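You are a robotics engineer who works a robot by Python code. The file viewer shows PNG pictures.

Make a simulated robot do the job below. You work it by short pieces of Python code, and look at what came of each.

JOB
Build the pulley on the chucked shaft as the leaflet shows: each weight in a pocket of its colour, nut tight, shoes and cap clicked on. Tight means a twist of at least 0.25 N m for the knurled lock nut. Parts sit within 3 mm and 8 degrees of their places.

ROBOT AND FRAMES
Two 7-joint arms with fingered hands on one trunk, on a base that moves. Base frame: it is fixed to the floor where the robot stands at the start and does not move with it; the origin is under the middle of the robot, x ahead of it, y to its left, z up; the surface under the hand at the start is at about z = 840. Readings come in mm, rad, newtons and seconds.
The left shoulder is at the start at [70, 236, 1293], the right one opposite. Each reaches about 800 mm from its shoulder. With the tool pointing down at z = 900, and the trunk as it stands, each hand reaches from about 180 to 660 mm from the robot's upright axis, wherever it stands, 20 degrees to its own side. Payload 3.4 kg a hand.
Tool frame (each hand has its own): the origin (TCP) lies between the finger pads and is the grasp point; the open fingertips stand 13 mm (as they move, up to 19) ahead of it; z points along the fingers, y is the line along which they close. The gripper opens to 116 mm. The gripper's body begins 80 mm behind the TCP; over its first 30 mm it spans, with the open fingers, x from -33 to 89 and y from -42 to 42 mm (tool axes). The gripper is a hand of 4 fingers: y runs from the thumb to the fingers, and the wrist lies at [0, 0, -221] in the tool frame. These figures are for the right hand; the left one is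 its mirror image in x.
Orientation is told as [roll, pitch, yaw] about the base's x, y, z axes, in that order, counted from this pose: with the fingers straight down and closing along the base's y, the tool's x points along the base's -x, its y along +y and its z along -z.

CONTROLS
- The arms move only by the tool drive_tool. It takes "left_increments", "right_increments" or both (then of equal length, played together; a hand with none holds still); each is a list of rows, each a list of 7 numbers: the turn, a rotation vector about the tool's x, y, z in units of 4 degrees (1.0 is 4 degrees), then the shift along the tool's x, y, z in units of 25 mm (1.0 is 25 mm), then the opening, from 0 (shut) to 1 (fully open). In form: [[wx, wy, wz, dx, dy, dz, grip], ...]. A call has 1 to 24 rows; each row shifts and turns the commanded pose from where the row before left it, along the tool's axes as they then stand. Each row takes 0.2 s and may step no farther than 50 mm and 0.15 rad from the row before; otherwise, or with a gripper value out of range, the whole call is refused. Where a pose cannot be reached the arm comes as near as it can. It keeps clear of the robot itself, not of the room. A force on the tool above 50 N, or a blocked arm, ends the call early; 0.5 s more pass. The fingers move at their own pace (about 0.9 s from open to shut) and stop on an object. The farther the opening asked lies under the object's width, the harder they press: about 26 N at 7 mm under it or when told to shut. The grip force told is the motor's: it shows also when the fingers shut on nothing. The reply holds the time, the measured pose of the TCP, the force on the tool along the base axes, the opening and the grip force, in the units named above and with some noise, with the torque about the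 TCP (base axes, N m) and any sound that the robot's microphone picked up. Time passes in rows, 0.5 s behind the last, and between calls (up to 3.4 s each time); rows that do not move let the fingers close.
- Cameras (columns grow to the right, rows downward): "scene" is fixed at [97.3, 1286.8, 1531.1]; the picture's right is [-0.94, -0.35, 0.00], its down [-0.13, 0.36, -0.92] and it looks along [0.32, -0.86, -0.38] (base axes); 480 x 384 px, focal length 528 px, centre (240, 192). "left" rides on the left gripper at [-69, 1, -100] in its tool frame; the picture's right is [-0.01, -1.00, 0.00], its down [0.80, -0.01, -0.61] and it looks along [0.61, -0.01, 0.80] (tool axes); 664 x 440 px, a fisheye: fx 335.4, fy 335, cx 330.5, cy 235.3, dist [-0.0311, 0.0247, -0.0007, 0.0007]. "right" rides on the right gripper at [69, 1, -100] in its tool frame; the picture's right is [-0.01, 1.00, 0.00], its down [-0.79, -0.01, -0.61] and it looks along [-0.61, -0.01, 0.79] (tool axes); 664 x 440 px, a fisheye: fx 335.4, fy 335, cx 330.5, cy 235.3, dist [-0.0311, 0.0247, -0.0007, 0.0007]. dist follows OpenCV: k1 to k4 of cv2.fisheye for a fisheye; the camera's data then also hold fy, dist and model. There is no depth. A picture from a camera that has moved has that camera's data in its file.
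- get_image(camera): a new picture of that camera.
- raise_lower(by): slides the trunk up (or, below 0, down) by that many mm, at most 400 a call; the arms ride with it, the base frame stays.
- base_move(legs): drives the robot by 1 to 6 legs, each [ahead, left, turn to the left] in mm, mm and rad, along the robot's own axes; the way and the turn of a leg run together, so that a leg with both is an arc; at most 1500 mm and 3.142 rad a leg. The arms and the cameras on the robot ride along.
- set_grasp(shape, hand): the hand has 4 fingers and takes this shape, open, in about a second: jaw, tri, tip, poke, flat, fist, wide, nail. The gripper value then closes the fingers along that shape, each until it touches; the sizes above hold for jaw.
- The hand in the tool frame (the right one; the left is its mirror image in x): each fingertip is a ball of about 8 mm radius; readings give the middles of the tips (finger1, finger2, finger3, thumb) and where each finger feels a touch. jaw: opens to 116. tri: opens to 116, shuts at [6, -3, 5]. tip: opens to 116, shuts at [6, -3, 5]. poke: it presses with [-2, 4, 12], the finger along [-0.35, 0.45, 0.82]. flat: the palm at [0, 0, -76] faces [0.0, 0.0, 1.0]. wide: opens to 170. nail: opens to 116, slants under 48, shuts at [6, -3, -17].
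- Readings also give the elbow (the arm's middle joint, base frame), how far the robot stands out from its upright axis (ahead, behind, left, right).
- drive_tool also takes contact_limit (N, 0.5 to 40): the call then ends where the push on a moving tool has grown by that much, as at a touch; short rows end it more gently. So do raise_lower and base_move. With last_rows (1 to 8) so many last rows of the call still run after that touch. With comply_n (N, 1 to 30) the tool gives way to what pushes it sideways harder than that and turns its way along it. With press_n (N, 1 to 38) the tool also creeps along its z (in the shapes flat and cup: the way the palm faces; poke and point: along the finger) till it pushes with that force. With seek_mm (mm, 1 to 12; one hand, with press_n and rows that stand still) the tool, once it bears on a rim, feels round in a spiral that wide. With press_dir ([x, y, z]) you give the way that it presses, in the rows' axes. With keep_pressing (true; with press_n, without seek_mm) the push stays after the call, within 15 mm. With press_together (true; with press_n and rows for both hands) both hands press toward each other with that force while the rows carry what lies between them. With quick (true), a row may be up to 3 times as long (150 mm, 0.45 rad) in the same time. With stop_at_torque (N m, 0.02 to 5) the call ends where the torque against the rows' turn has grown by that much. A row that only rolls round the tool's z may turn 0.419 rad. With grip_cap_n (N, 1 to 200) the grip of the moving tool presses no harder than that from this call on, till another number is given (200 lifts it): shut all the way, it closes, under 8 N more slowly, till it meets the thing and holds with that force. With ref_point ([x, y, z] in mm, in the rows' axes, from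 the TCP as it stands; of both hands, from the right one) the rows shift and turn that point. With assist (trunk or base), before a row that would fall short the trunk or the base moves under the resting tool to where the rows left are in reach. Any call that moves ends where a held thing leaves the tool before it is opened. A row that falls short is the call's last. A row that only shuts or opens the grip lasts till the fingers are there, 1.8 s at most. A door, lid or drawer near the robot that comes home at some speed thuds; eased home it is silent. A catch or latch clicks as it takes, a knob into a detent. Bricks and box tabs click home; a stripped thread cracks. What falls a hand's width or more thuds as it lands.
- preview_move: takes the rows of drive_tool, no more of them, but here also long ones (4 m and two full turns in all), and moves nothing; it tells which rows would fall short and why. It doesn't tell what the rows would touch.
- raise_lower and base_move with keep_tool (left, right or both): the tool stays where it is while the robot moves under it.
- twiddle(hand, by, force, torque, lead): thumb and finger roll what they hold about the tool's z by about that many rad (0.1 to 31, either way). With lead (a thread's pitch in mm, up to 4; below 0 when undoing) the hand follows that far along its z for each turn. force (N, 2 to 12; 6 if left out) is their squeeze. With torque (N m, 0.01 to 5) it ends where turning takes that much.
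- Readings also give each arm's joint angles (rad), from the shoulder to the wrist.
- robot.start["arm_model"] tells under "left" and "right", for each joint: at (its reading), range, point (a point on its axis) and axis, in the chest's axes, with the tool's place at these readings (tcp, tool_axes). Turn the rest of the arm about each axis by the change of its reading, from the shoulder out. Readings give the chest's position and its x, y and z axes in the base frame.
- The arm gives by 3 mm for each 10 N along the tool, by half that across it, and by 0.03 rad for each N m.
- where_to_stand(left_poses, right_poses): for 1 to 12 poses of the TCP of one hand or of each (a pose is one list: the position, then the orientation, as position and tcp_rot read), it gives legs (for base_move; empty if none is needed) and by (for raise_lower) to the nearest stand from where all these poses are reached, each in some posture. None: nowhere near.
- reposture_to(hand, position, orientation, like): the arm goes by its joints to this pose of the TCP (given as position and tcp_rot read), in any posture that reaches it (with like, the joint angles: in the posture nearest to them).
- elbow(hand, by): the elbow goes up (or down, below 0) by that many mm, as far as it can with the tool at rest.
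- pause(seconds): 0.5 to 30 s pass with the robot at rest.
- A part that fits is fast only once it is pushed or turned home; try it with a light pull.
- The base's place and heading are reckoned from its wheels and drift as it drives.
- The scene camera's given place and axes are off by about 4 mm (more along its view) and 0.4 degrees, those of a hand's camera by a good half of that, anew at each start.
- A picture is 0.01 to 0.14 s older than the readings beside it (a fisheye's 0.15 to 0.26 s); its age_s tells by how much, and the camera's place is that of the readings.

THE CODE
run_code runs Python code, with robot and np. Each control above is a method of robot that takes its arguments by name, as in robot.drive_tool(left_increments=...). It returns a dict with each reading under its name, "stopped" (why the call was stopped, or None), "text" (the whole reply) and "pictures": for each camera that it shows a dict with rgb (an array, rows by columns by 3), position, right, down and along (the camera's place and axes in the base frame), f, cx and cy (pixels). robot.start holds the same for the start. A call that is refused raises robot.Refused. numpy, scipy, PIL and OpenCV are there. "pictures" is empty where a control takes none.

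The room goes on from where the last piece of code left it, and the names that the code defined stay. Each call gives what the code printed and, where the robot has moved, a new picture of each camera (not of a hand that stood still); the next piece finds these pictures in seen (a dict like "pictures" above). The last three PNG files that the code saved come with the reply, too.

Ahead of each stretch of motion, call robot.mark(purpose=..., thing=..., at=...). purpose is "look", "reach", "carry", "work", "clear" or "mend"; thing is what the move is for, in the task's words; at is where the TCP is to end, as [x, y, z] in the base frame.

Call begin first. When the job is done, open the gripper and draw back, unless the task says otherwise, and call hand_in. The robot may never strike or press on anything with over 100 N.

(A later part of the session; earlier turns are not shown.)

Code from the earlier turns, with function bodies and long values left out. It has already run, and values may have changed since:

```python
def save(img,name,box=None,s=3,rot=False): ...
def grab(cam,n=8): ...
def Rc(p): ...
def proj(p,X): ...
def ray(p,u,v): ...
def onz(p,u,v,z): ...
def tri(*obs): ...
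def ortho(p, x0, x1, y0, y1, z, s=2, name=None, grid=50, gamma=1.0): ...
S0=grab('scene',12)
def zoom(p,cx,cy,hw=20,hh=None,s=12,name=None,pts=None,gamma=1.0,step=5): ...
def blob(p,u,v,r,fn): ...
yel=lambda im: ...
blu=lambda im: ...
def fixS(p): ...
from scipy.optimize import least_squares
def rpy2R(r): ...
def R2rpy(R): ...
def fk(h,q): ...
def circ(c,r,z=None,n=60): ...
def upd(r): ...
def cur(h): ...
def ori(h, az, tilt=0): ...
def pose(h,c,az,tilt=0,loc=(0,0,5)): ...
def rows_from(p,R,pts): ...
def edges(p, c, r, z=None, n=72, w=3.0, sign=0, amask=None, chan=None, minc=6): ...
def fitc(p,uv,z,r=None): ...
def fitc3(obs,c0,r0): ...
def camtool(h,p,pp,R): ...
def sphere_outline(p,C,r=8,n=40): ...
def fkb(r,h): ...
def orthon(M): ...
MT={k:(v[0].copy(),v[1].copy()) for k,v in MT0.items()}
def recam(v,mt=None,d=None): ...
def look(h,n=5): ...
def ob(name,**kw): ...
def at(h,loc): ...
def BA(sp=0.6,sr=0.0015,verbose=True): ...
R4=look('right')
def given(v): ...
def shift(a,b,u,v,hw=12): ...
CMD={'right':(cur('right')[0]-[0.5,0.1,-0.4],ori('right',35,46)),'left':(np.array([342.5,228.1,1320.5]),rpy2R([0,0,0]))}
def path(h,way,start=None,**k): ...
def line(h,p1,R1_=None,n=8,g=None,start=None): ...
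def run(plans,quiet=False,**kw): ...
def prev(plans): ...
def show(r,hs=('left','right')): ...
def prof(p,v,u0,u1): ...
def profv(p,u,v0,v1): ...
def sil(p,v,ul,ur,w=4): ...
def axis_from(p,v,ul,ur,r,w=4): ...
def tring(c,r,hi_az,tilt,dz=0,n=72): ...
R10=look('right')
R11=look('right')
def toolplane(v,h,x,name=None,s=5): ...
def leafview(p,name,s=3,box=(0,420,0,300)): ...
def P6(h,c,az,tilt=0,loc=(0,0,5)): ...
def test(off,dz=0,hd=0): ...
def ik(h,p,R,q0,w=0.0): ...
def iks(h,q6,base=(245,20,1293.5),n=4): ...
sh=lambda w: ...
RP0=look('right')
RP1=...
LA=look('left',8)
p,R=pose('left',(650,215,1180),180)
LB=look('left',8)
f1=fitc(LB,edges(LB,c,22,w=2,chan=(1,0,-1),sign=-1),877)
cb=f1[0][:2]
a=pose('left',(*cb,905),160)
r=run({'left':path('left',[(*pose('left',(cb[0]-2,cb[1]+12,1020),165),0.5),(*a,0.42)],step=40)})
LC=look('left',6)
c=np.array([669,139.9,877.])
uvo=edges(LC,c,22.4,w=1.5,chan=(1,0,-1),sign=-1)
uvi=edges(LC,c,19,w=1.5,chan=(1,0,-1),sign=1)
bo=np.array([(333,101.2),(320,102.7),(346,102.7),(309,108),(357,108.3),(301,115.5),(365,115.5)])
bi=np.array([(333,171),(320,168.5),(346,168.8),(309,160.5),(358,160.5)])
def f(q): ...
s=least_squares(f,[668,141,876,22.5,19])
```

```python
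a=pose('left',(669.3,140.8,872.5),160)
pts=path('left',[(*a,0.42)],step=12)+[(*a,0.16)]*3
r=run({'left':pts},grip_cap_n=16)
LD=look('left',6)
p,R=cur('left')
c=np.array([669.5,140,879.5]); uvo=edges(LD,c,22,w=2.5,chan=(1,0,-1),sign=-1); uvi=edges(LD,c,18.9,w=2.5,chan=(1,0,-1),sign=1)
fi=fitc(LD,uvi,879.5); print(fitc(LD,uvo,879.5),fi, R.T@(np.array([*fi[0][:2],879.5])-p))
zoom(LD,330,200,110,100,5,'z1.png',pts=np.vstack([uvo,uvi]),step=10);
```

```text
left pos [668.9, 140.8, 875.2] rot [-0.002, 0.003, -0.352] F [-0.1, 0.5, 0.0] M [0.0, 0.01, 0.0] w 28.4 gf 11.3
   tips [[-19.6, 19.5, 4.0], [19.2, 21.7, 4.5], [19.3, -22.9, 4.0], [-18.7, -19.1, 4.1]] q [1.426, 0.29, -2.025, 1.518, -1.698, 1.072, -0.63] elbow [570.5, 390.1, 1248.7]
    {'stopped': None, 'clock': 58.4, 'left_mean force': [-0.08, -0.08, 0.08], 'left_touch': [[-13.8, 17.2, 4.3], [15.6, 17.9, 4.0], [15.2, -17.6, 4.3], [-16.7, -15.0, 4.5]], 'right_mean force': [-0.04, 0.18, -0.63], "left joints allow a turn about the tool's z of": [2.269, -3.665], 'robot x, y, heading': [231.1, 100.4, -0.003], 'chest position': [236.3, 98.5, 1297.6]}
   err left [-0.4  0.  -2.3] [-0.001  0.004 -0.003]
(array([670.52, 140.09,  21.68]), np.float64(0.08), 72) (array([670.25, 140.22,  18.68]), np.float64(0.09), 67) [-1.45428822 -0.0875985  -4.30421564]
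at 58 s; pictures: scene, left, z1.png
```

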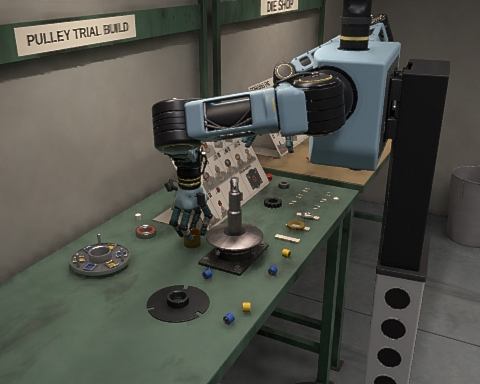

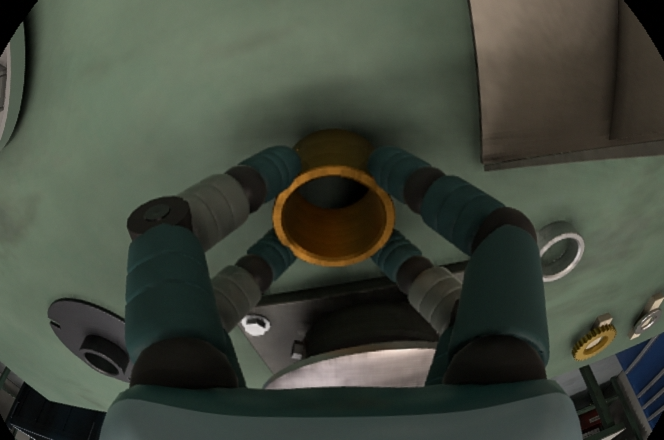

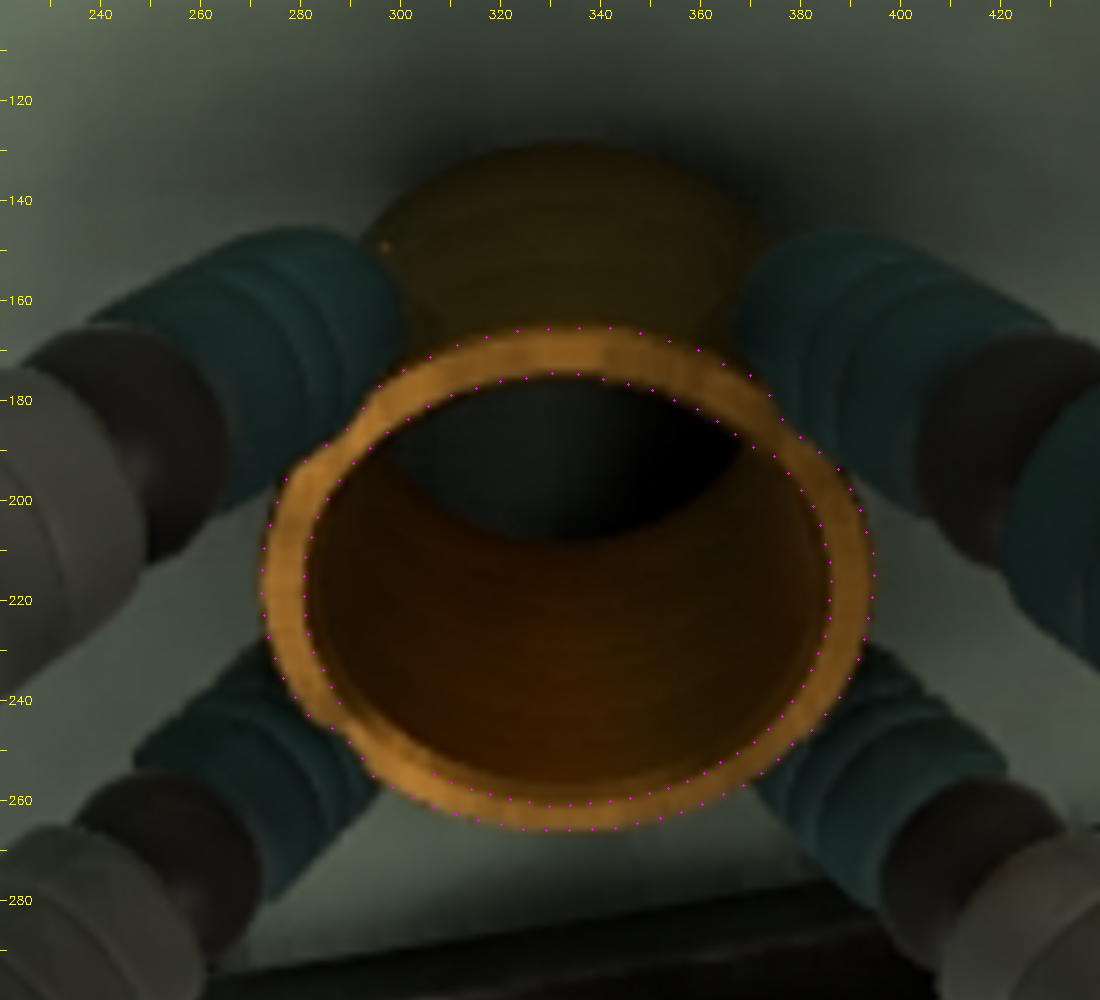

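```python
SH=np.array([539.,157.])
LBU=(1.0,0,34)   # middle of the bush's bottom
p,R=CMD['left']
way=[(p+[0,0,60],R),pose('left',(650,148,1040),165,0,LBU),pose('left',(600,153,1085),175,0,LBU),pose('left',(*SH,1070),180,0,LBU)]
robot.mark(purpose='carry',thing='bush',at=[*SH,986])
r=run({'left':path('left',way,step=35,blend=25)}); print(at('left',LBU))
LE=look('left',6); RA=look('right',8)
zoom(LE,330,140,110,130,4,'z1.png',gamma=0.7,step=10); zoom(RA,333,275,50,65,8,'z2.png',gamma=0.7);
```

```text
left pos [540.1, 155.5, 1103.7] rot [0.002, -0.001, 0.001] F [0.3, -0.6, -2.4] M [0.0, -0.02, -0.01] w 27.9 gf 16.0
   tips [[-19.1, 19.5, 3.3], [19.1, 21.1, 3.8], [19.1, -21.0, 3.9], [-19.3, -18.8, 3.2]] q [1.932, 0.562, -1.765, 2.272, -1.333, 1.382, 0.086] elbow [534.1, 460.8, 1378.0]
    {'stopped': None, 'clock': 61.3, 'left_touch': [[-15.2, 16.7, 3.8], [14.6, 17.0, 4.6], [14.8, -18.1, 4.6], [-16.4, -15.3, 2.4]], "left joints allow a turn about the tool's z of": [3.142, -3.84], 'robot x, y, heading': [231.1, 100.4, -0.003], 'chest position': [234.7, 97.8, 1294.8]}
   err left [ 0.1 -1.5 -0.3] [ 0.002 -0.001  0.001]
[ 539.13  155.57 1069.7 ]
at 61 s; pictures: scene, left, z1.png, z2.png
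```

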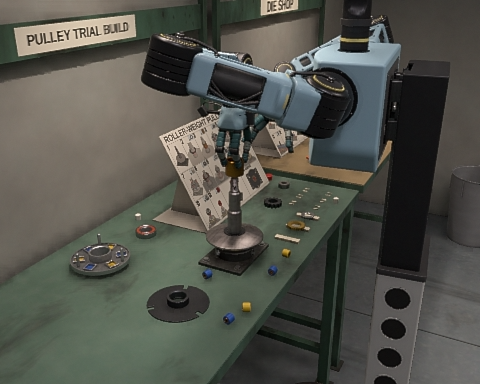

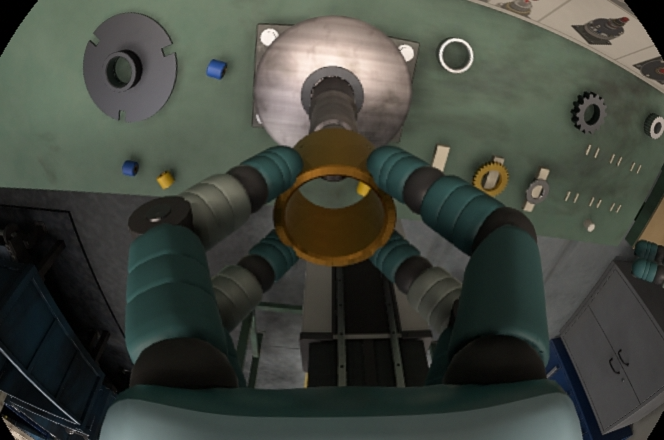

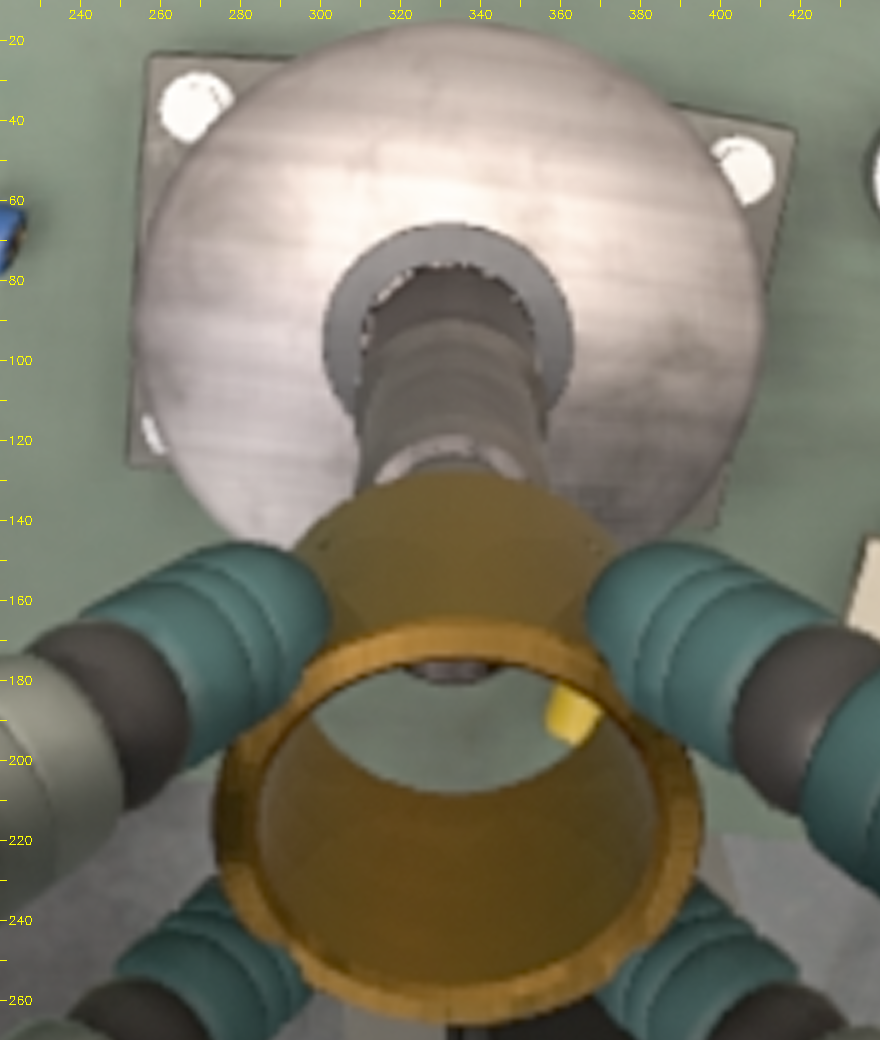

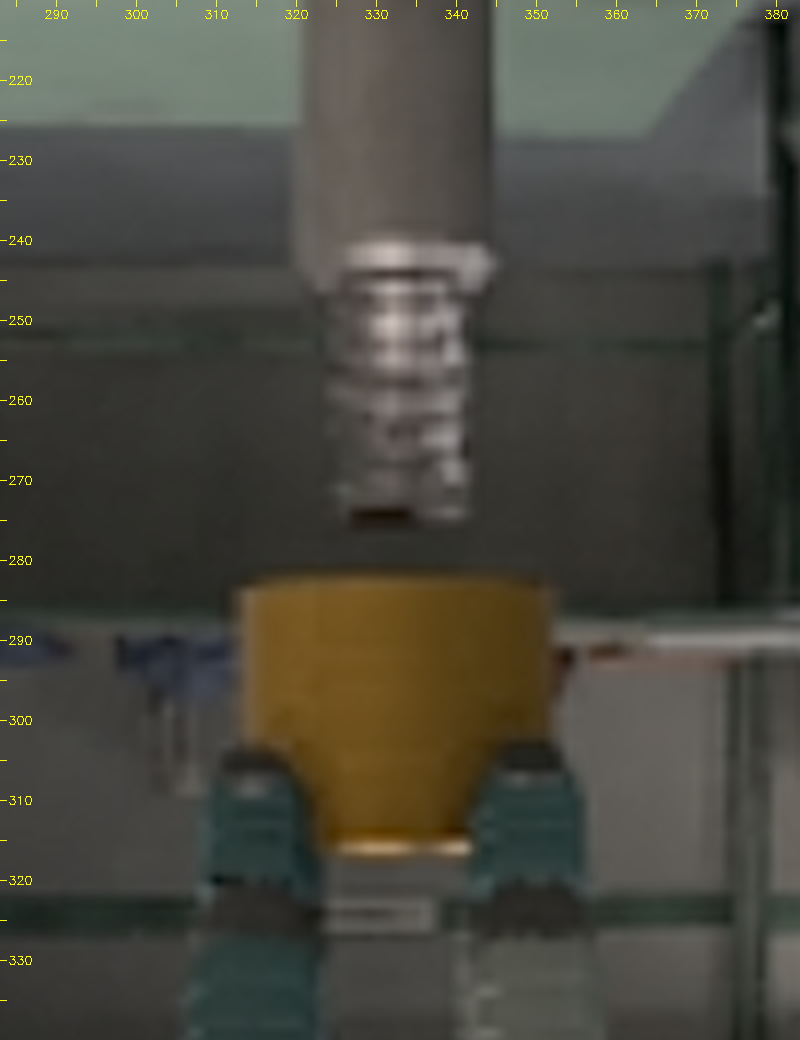

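```python
p,R=CMD['left']
r=run({'left':path('left',[(p+[0,0.4,-90],R)],step=16)}); print(at('left',LBU))
LE=look('left',6); RA=look('right',8)
zoom(LE,330,180,90,100,5,'z1.png',gamma=0.7,step=10); zoom(RA,333,215,40,50,10,'z2.png',gamma=0.7);
```

```text
left pos [539.9, 156.6, 1014.8] rot [0.002, -0.001, 0.001] F [0.5, 0.1, -2.0] M [0.01, 0.02, 0.02] w 27.6 gf 15.9
   tips [[-18.7, 18.9, 4.7], [19.1, 21.1, 3.8], [19.1, -21.0, 3.9], [-19.7, -18.3, 4.1]] q [1.784, 0.504, -1.962, 2.253, -1.604, 1.236, 0.147] elbow [552.2, 445.9, 1339.0]
    {'stopped': None, 'clock': 63.5, 'left_touch': [[-14.8, 15.6, 3.6], [14.6, 16.6, 4.5], [14.9, -18.0, 3.6], [-16.4, -15.2, 3.7]], "left joints allow a turn about the tool's z of": [3.142, -2.793], 'robot x, y, heading': [231.1, 100.4, -0.003], 'chest position': [234.6, 97.8, 1295.2]}
   err left [-0.1 -0.8  0.8] [ 0.002 -0.001  0.001]
[538.93 156.67 980.8 ]
at 63 s; pictures: scene, left, z1.png, z2.png
```

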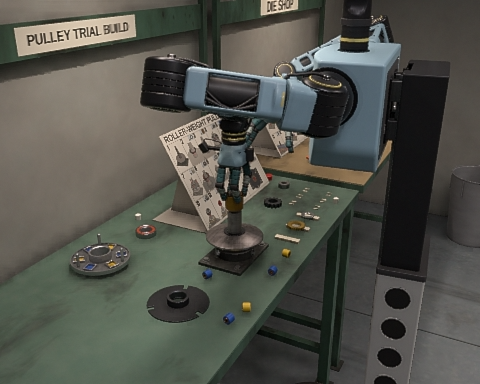

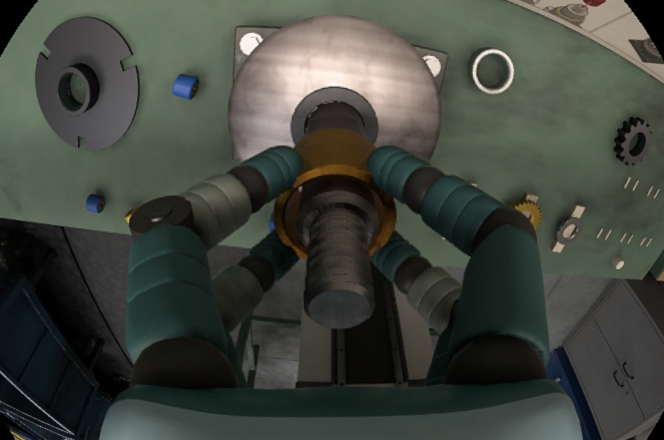

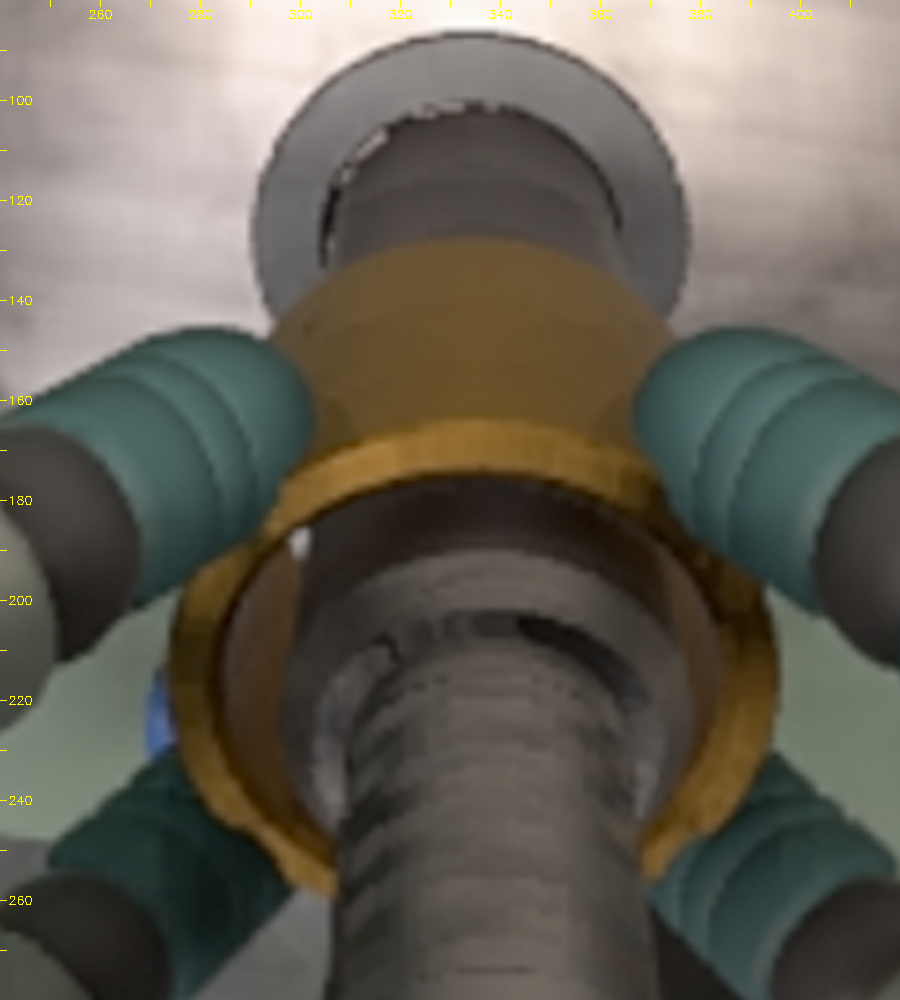

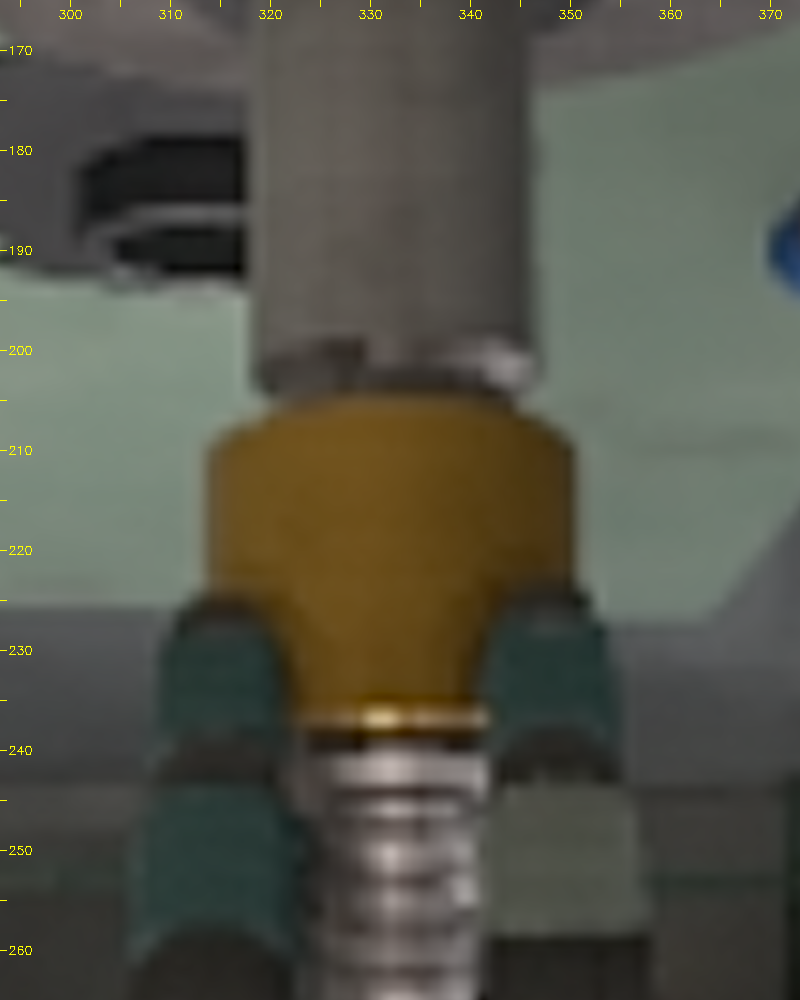

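```python
p,R=CMD['left']
p1=p+[0,-0.7,-4]
pts=line('left',p1,n=1); pts+=line('left',p1+[0,0,-25.5],n=8,start=pts[-1][:2])
r=run({'left':pts},contact_limit=6); print(at('left',LBU))
RA=look('right',8); zoom(RA,333,225,50,75,7,'z2.png',gamma=0.7);
```

```text
left pos [540.4, 156.6, 984.8] rot [0.002, -0.001, 0.001] F [0.3, 0.6, -2.3] M [0.0, -0.03, 0.02] w 27.7 gf 16.3
   tips [[-18.2, 19.1, 3.1], [19.2, 20.7, 3.6], [19.1, -21.0, 3.9], [-19.7, -18.3, 4.1]] q [1.724, 0.476, -2.016, 2.225, -1.695, 1.196, 0.171] elbow [555.5, 435.7, 1323.1]
    {'stopped': None, 'clock': 66.0, 'left_touch': [[-14.1, 16.6, 3.0], [14.7, 17.1, 4.6], [15.3, -18.6, 3.9], [-16.7, -14.9, 4.0]], "left joints allow a turn about the tool's z of": [3.142, -2.793], 'robot x, y, heading': [231.1, 100.4, -0.003], 'chest position': [234.9, 97.9, 1295.2]}
   err left [ 0.4 -0.1  0.3] [ 0.002 -0.001  0.001]
[539.43 156.67 950.8 ]
at 66 s; pictures: scene, left, z2.png
```

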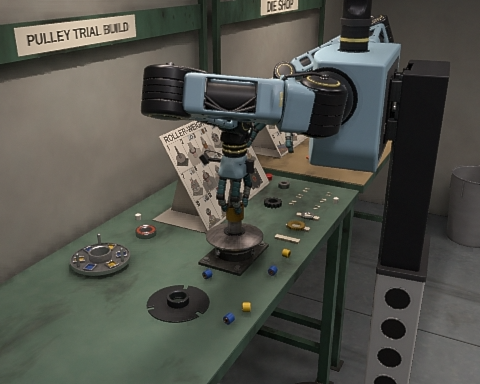

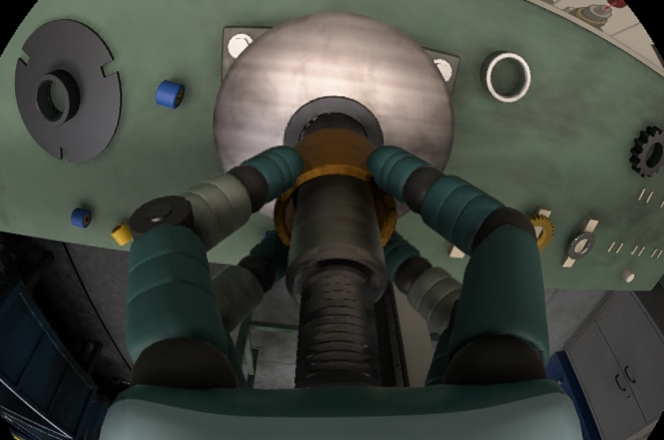

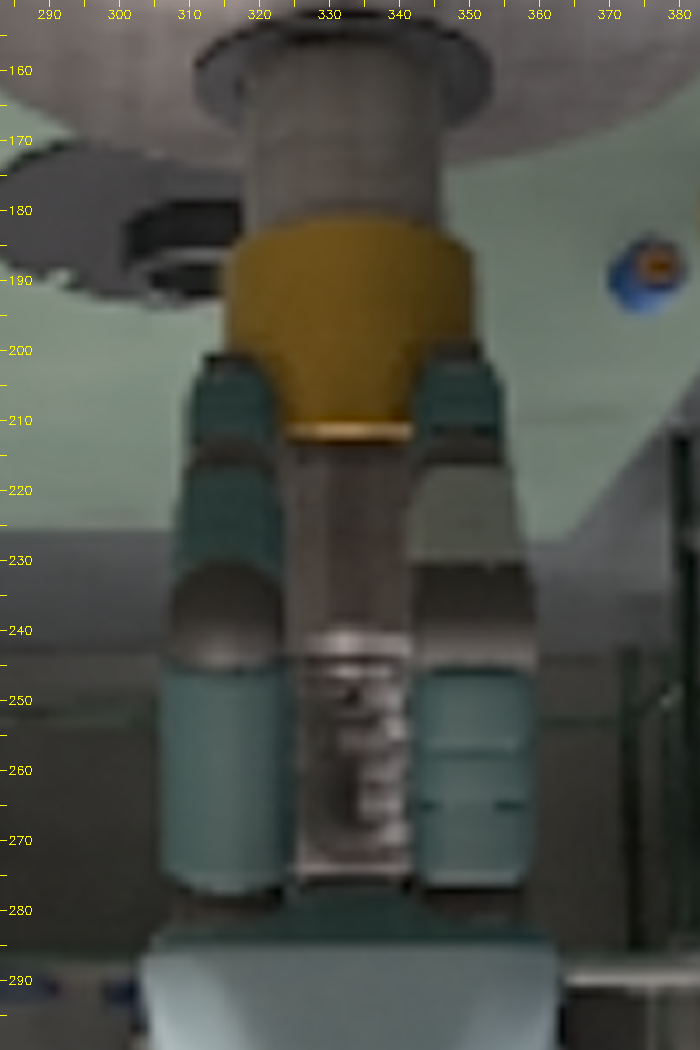

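```python
S0r=recam(S0)
for n,o in [('hub',[(R10,400,196.5),(R11,399.5,122),(S0r,99.3,250.8)]),('pin186',[(R10,416.5,193),(R11,417.5,125),(S0r,121.2,248)]),('pin66',[(R10,429.5,212),(R11,429.8,139.5),(S0r,76.8,253.7)]),('pin305',[(R4,258.8,128),(S0r,98.5,234)])]:
    X,e=tri(*o); print(n,X.round(1),e)
    if n=='hub': HUB=X
p,R=CMD['left']
robot.mark(purpose='clear',thing='bush',at=list(p+[0,0,100]))
r=run({'left':[(p,R,0.30),(p,R,0.42),(p,R,0.45)]+path('left',[(p+[0,0,95],R,0.5)],step=30)})
print(r['text'][-120:])
RA=look('right',6); zoom(RA,333,190,50,60,7,'z2.png',gamma=0.7);
a=pose('left',(*HUB[:2],950),276)
prev({'left':[(*pose('left',(640,230,1075),205),0.6),(*a,0.6),(*pose('left',(*HUB[:2],878),276),0.6)]})
```

```text
hub [846.3 312.7 875.9] [1.19, 2.39, 1.38]
pin186 [782.6 308.1 892. ] [0.88, 2.09, 2.86]
pin66 [868.9 370.3 892.1] [1.22, 1.79, 2.85]
pin305 [878.5 265.2 895.2] [1.08, 1.08]
left pos [539.4, 156.3, 1079.2] rot [0.002, -0.001, 0.002] F [-0.1, 0.4, -0.3] M [0.01, -0.01, -0.02] w 56.8 gf 0.1
   tips [[-18.8, 35.6, 4.0], [18.7, 36.3, 4.4], [19.4, -35.8, 4.8], [-18.2, -37.4, 4.8]] q [1.895, 0.545, -1.822, 2.276, -1.408, 1.337, 0.106] elbow [538.5, 453.7, 1369.9]
    {'stopped': None, 'clock': 69.1, "left joints allow a turn about the tool's z of": [2.967, -2.967], 'robot x, y, heading': [231.1, 100.4, -0.003], 'chest position': [234.4, 97.7, 1294.9]}
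   err left [-0.6 -0.4 -0.3] [ 0.002 -0.001  0.002]
chest position: [234.4, 97.7, 1294.9]
chest axes: [[1.0, 0.0013, -0.0018], [-0.0013, 1.0, 0.001], [0.0018, -0.001, 1.0]]
every row is in reach
left fingertips at the last pose, as now bent (base frame): [[809.0, 328.0, 879.0], [811.0, 290.0, 878.0], [884.0, 297.0, 878.0], [881.0, 334.0, 878.0]]
at 69 s; pictures: scene, left, z2.png
```

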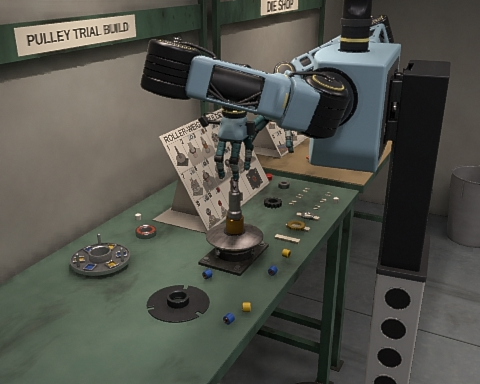

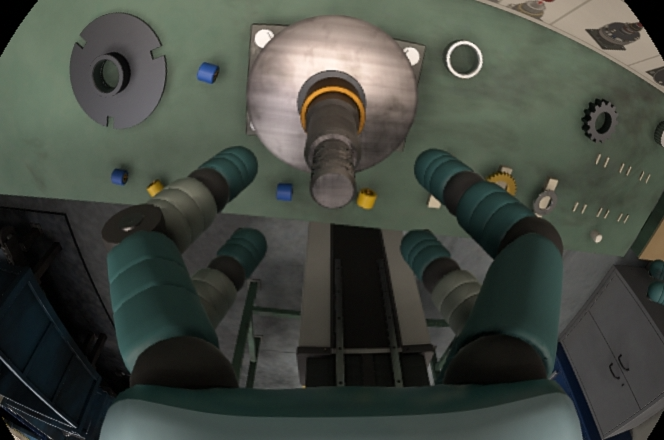

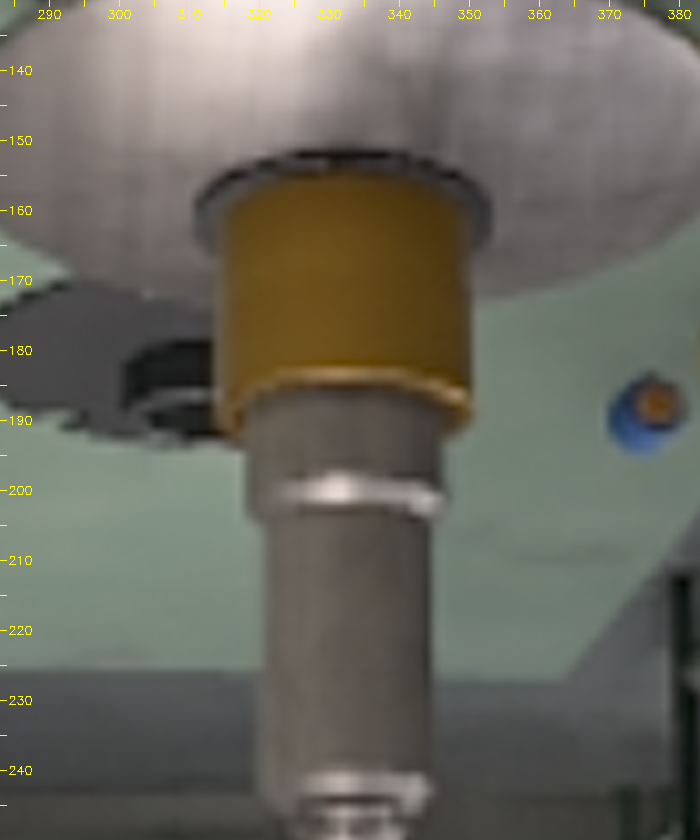

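```python
a=pose('left',(*HUB[:2],935),276)
robot.mark(purpose='reach',thing='movable sheave',at=[*HUB[:2],877])
r=run({'left':path('left',[(*pose('left',(680,235,1065),222),0.55),(*pose('left',(820,305,985),268),0.55),(*a,0.55)],step=45)})
LF_=look('left',8)
save(LF_['rgb'],'z1.png',None,2)
```

```text
left pos [847.0, 312.8, 940.2] rot [0.006, -0.004, 1.672] F [0.1, 0.1, 0.1] M [0.01, 0.03, -0.04] w 62.4 gf 0.0
   tips [[-18.7, 38.6, 4.1], [19.8, 39.3, 4.6], [18.7, -39.7, 5.2], [-18.2, -39.8, 5.3]] q [1.471, 0.323, -1.95, 0.744, -1.325, 1.23, 0.496] elbow [567.3, 396.4, 1257.7]
    {'stopped': None, 'clock': 72.8, "left joints allow a turn about the tool's z of": [3.491, -2.443], 'robot x, y, heading': [231.1, 100.4, -0.003], 'chest position': [235.0, 98.5, 1295.8]}
   err left [0.7 0.1 0.2] [ 0.003  0.006 -0.004]
at 73 s; pictures: scene, left, z1.png
```

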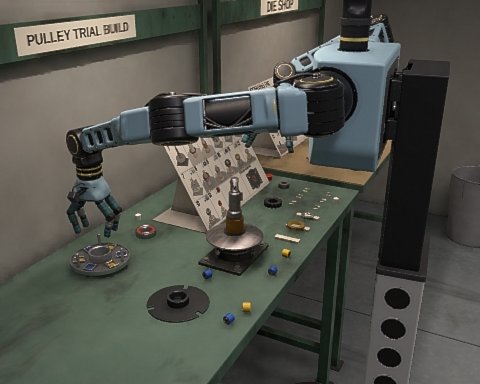

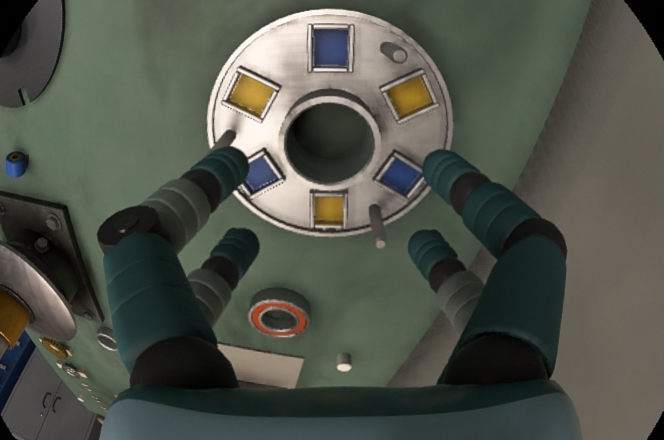

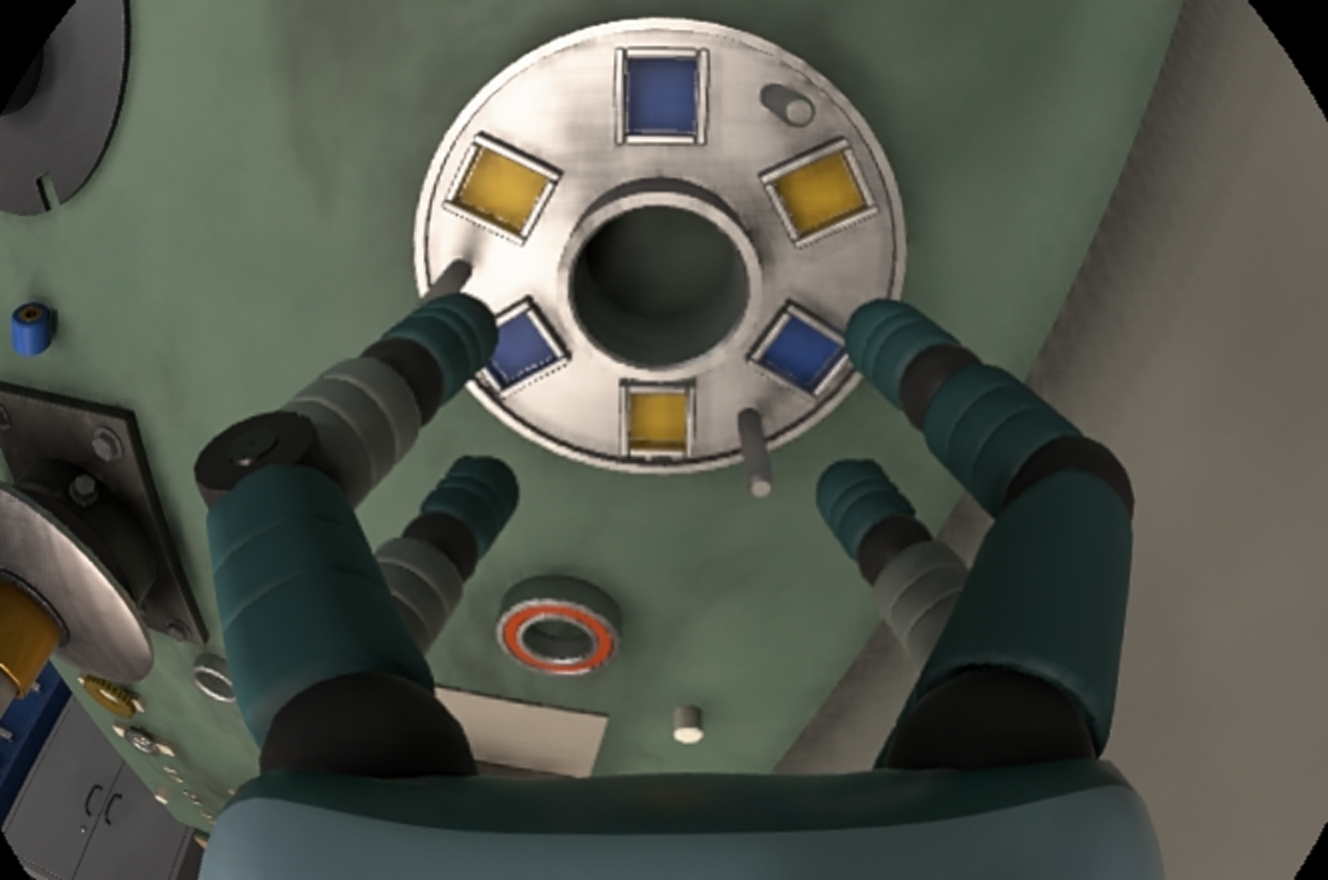

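```python
zt=876
c=onz(LF_,329.5,140,zt); uvi=edges(LF_,c,23,w=2,sign=1); fi=fitc(LF_,uvi,zt); print('bore',fi)
c[:2]=fi[0][:2]
uvo=edges(LF_,c,26.5,w=1.5,sign=-1,amask=lambda a:40<a<150); print('hub',fitc(LF_,uvo,zt) if len(uvo)>5 else None)
for z in (857,860,863):
    uvr=edges(LF_,c,72,z=z,w=4,sign=-1,amask=lambda a:not(170<a<235 or 320<a<360)); print('rim',z,fitc(LF_,uvr,z))
ortho(LF_,c[0]-80,c[0]+80,c[1]-80,c[1]+80,865,7,'z1.png',grid=10,gamma=1.2);
zoom(LF_,345,75,75,70,8,'z2.png',step=10,gamma=1.3); zoom(LF_,345,195,75,60,8,'z3.png',step=10,gamma=1.3);
```

```text
bore (array([844.6 , 316.84,  23.3 ]), np.float64(0.25), 35)
hub (array([844.57, 315.96,  27.12]), np.float64(0.05), 21)
rim 857 (array([844.82, 317.73,  70.96]), np.float64(0.53), 42)
rim 860 (array([844.67, 315.6 ,  72.6 ]), np.float64(0.05), 44)
rim 863 (array([844.55, 316.68,  71.45]), np.float64(0.09), 48)
at 73 s; pictures: z1.png, z2.png, z3.png
```

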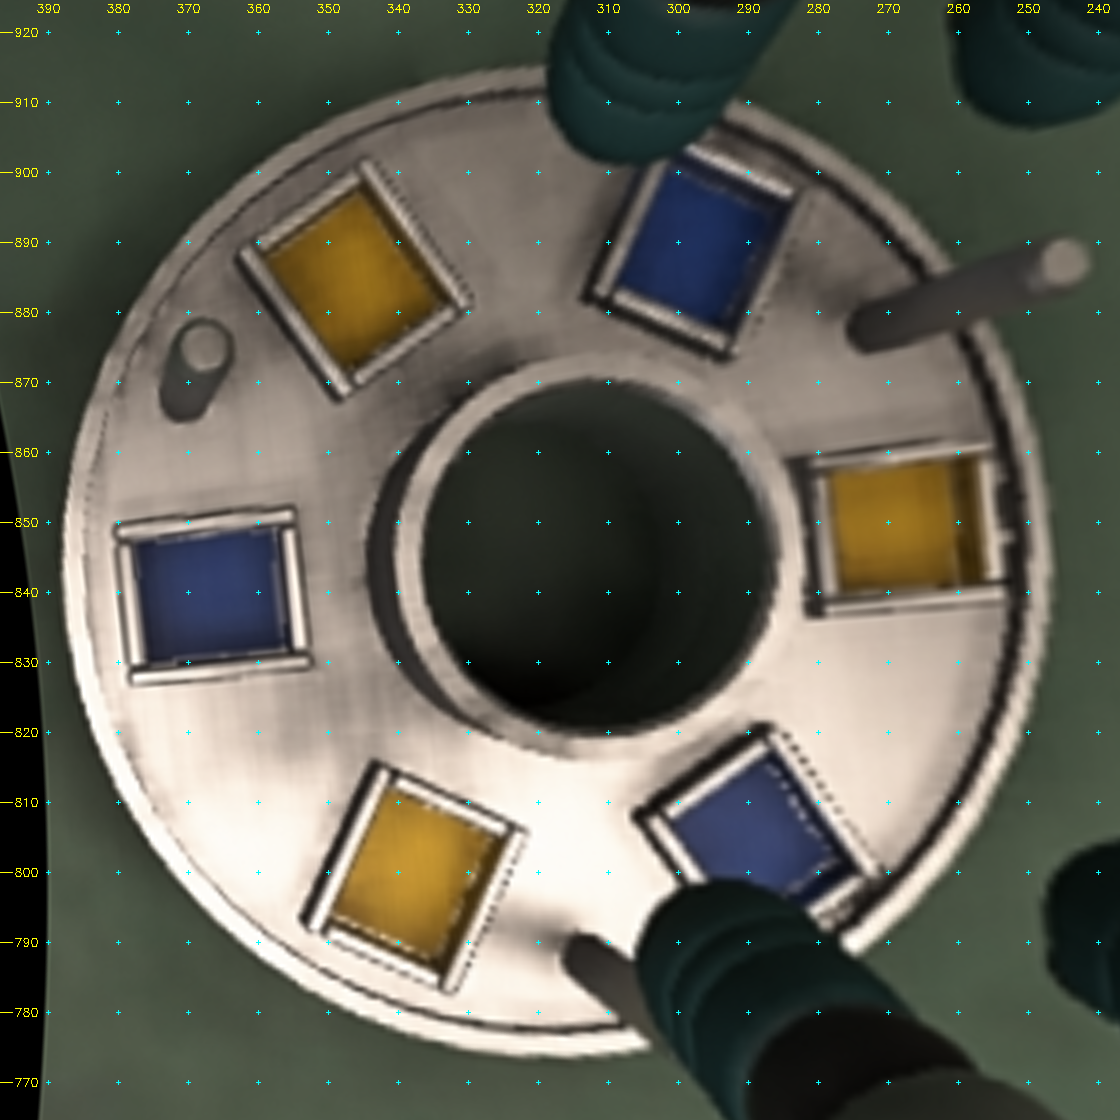

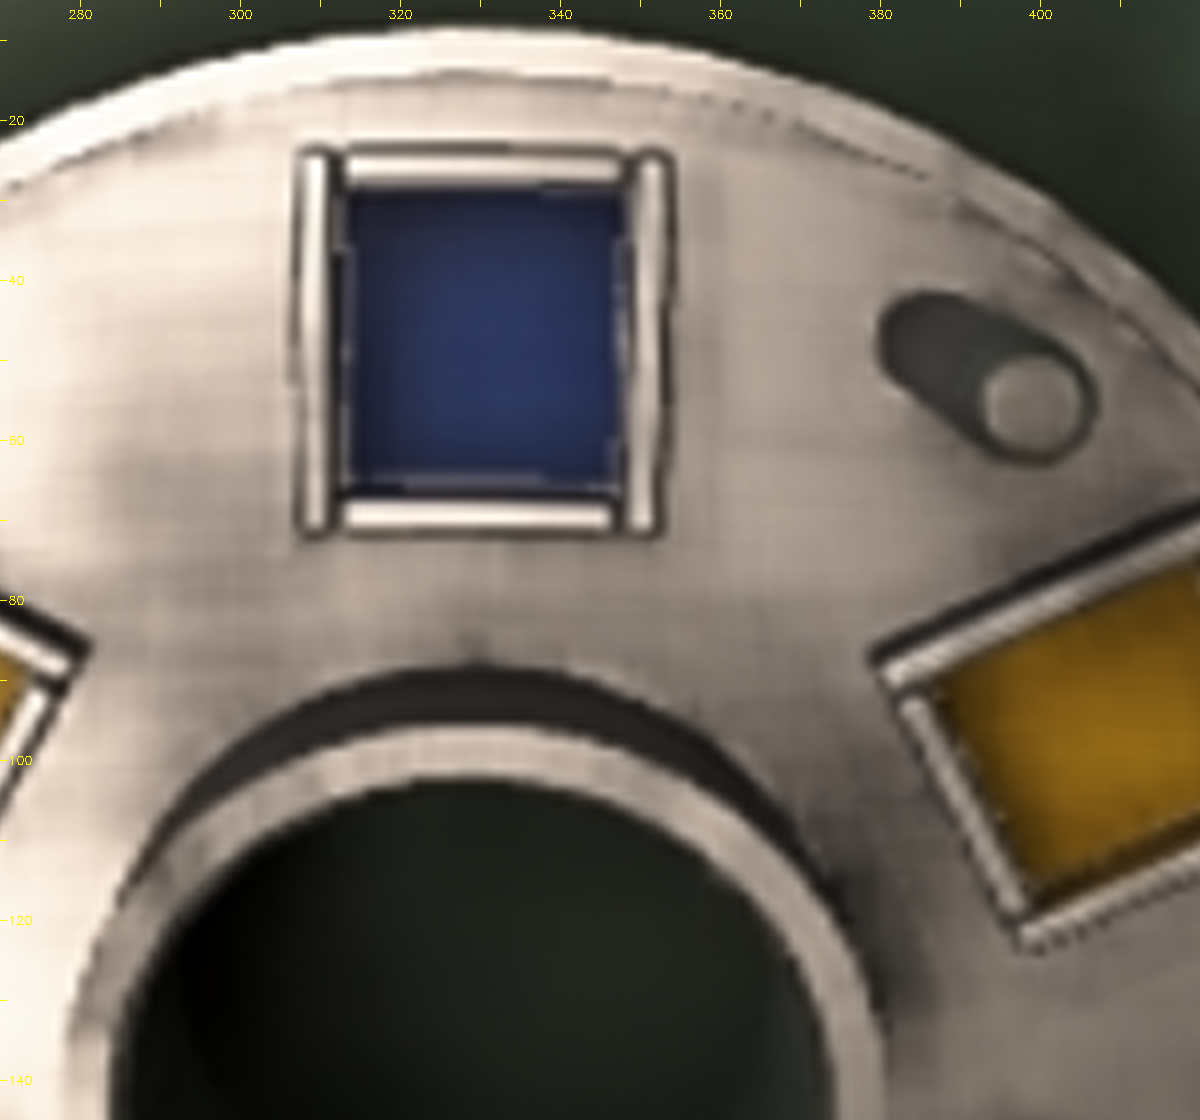

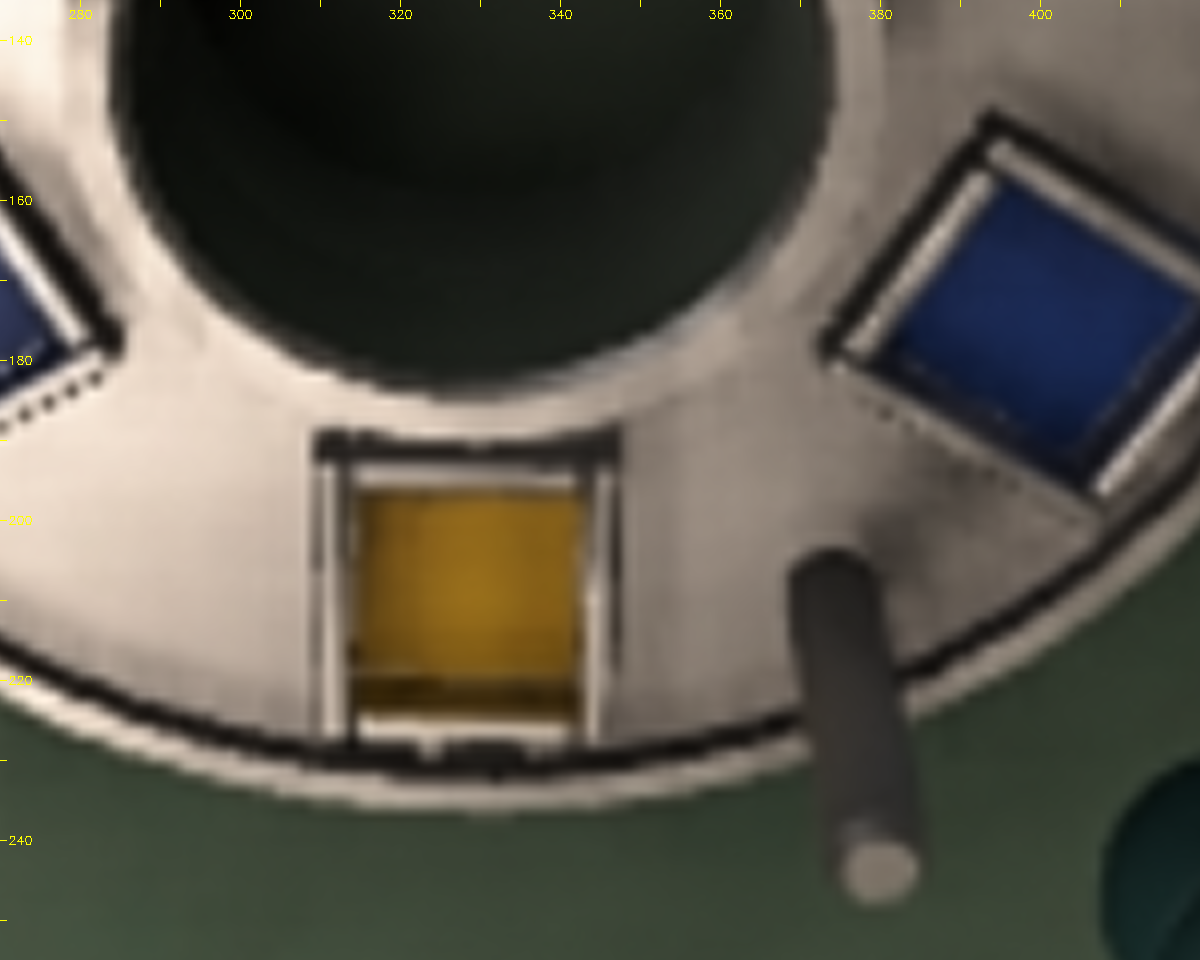

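```python
MT['left']=(MT['left'][0]+[2.2,0,0],MT['left'][1])
A=recam(LF_); c=onz(A,329.5,140,876); fi=fitc(A,edges(A,c,23,w=2,sign=1),876); print(fi)
cs=np.array([844.7,314.2])
a=pose('left',(*cs,882),275.7); b=pose('left',(*cs,870.5),275.7)
r=run({'left':path('left',[(*a,0.5)],step=18)})
LG=look('left',6)
c=np.array([*cs,876.]); uvi=edges(LG,c,23,w=2.5,sign=1); uvi0=edges(A,c,23,w=2.5,sign=1)
print(fitc(LG,uvi,876),fitc3([(LG,uvi),(A,uvi0)],c,23),at('left',(0,0,5)))
zoom(LG,330,210,150,120,4,'z1.png',step=10,pts=uvi);
```

```text
(array([844.83, 314.65,  23.3 ]), np.float64(0.25), 35)
left pos [844.4, 314.5, 886.0] rot [0.006, -0.004, 1.675] F [-0.1, 0.0, -0.4] M [0.04, -0.01, 0.0] w 57.9 gf 0.0
   tips [[-19.6, 37.3, 3.6], [19.2, 36.8, 5.6], [18.5, -36.9, 4.8], [-18.1, -37.3, 5.0]] q [1.333, 0.216, -1.937, 0.513, -1.316, 1.169, 0.389] elbow [563.3, 369.8, 1221.6]
    {'stopped': None, 'clock': 74.3, "left joints allow a turn about the tool's z of": [3.316, -2.618], 'robot x, y, heading': [231.1, 100.4, -0.003], 'chest position': [235.2, 98.4, 1295.8]}
   err left [-0.3  0.3 -1. ] [0.003 0.006 0.005]
(array([842.85, 314.4 ,  23.46]), np.float64(0.06), 61) (array([843.82, 311.77, 871.51,  24.04]), np.float64(0.39)) [844.37 314.52 881.  ]
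at 74 s; pictures: scene, left, z1.png
```

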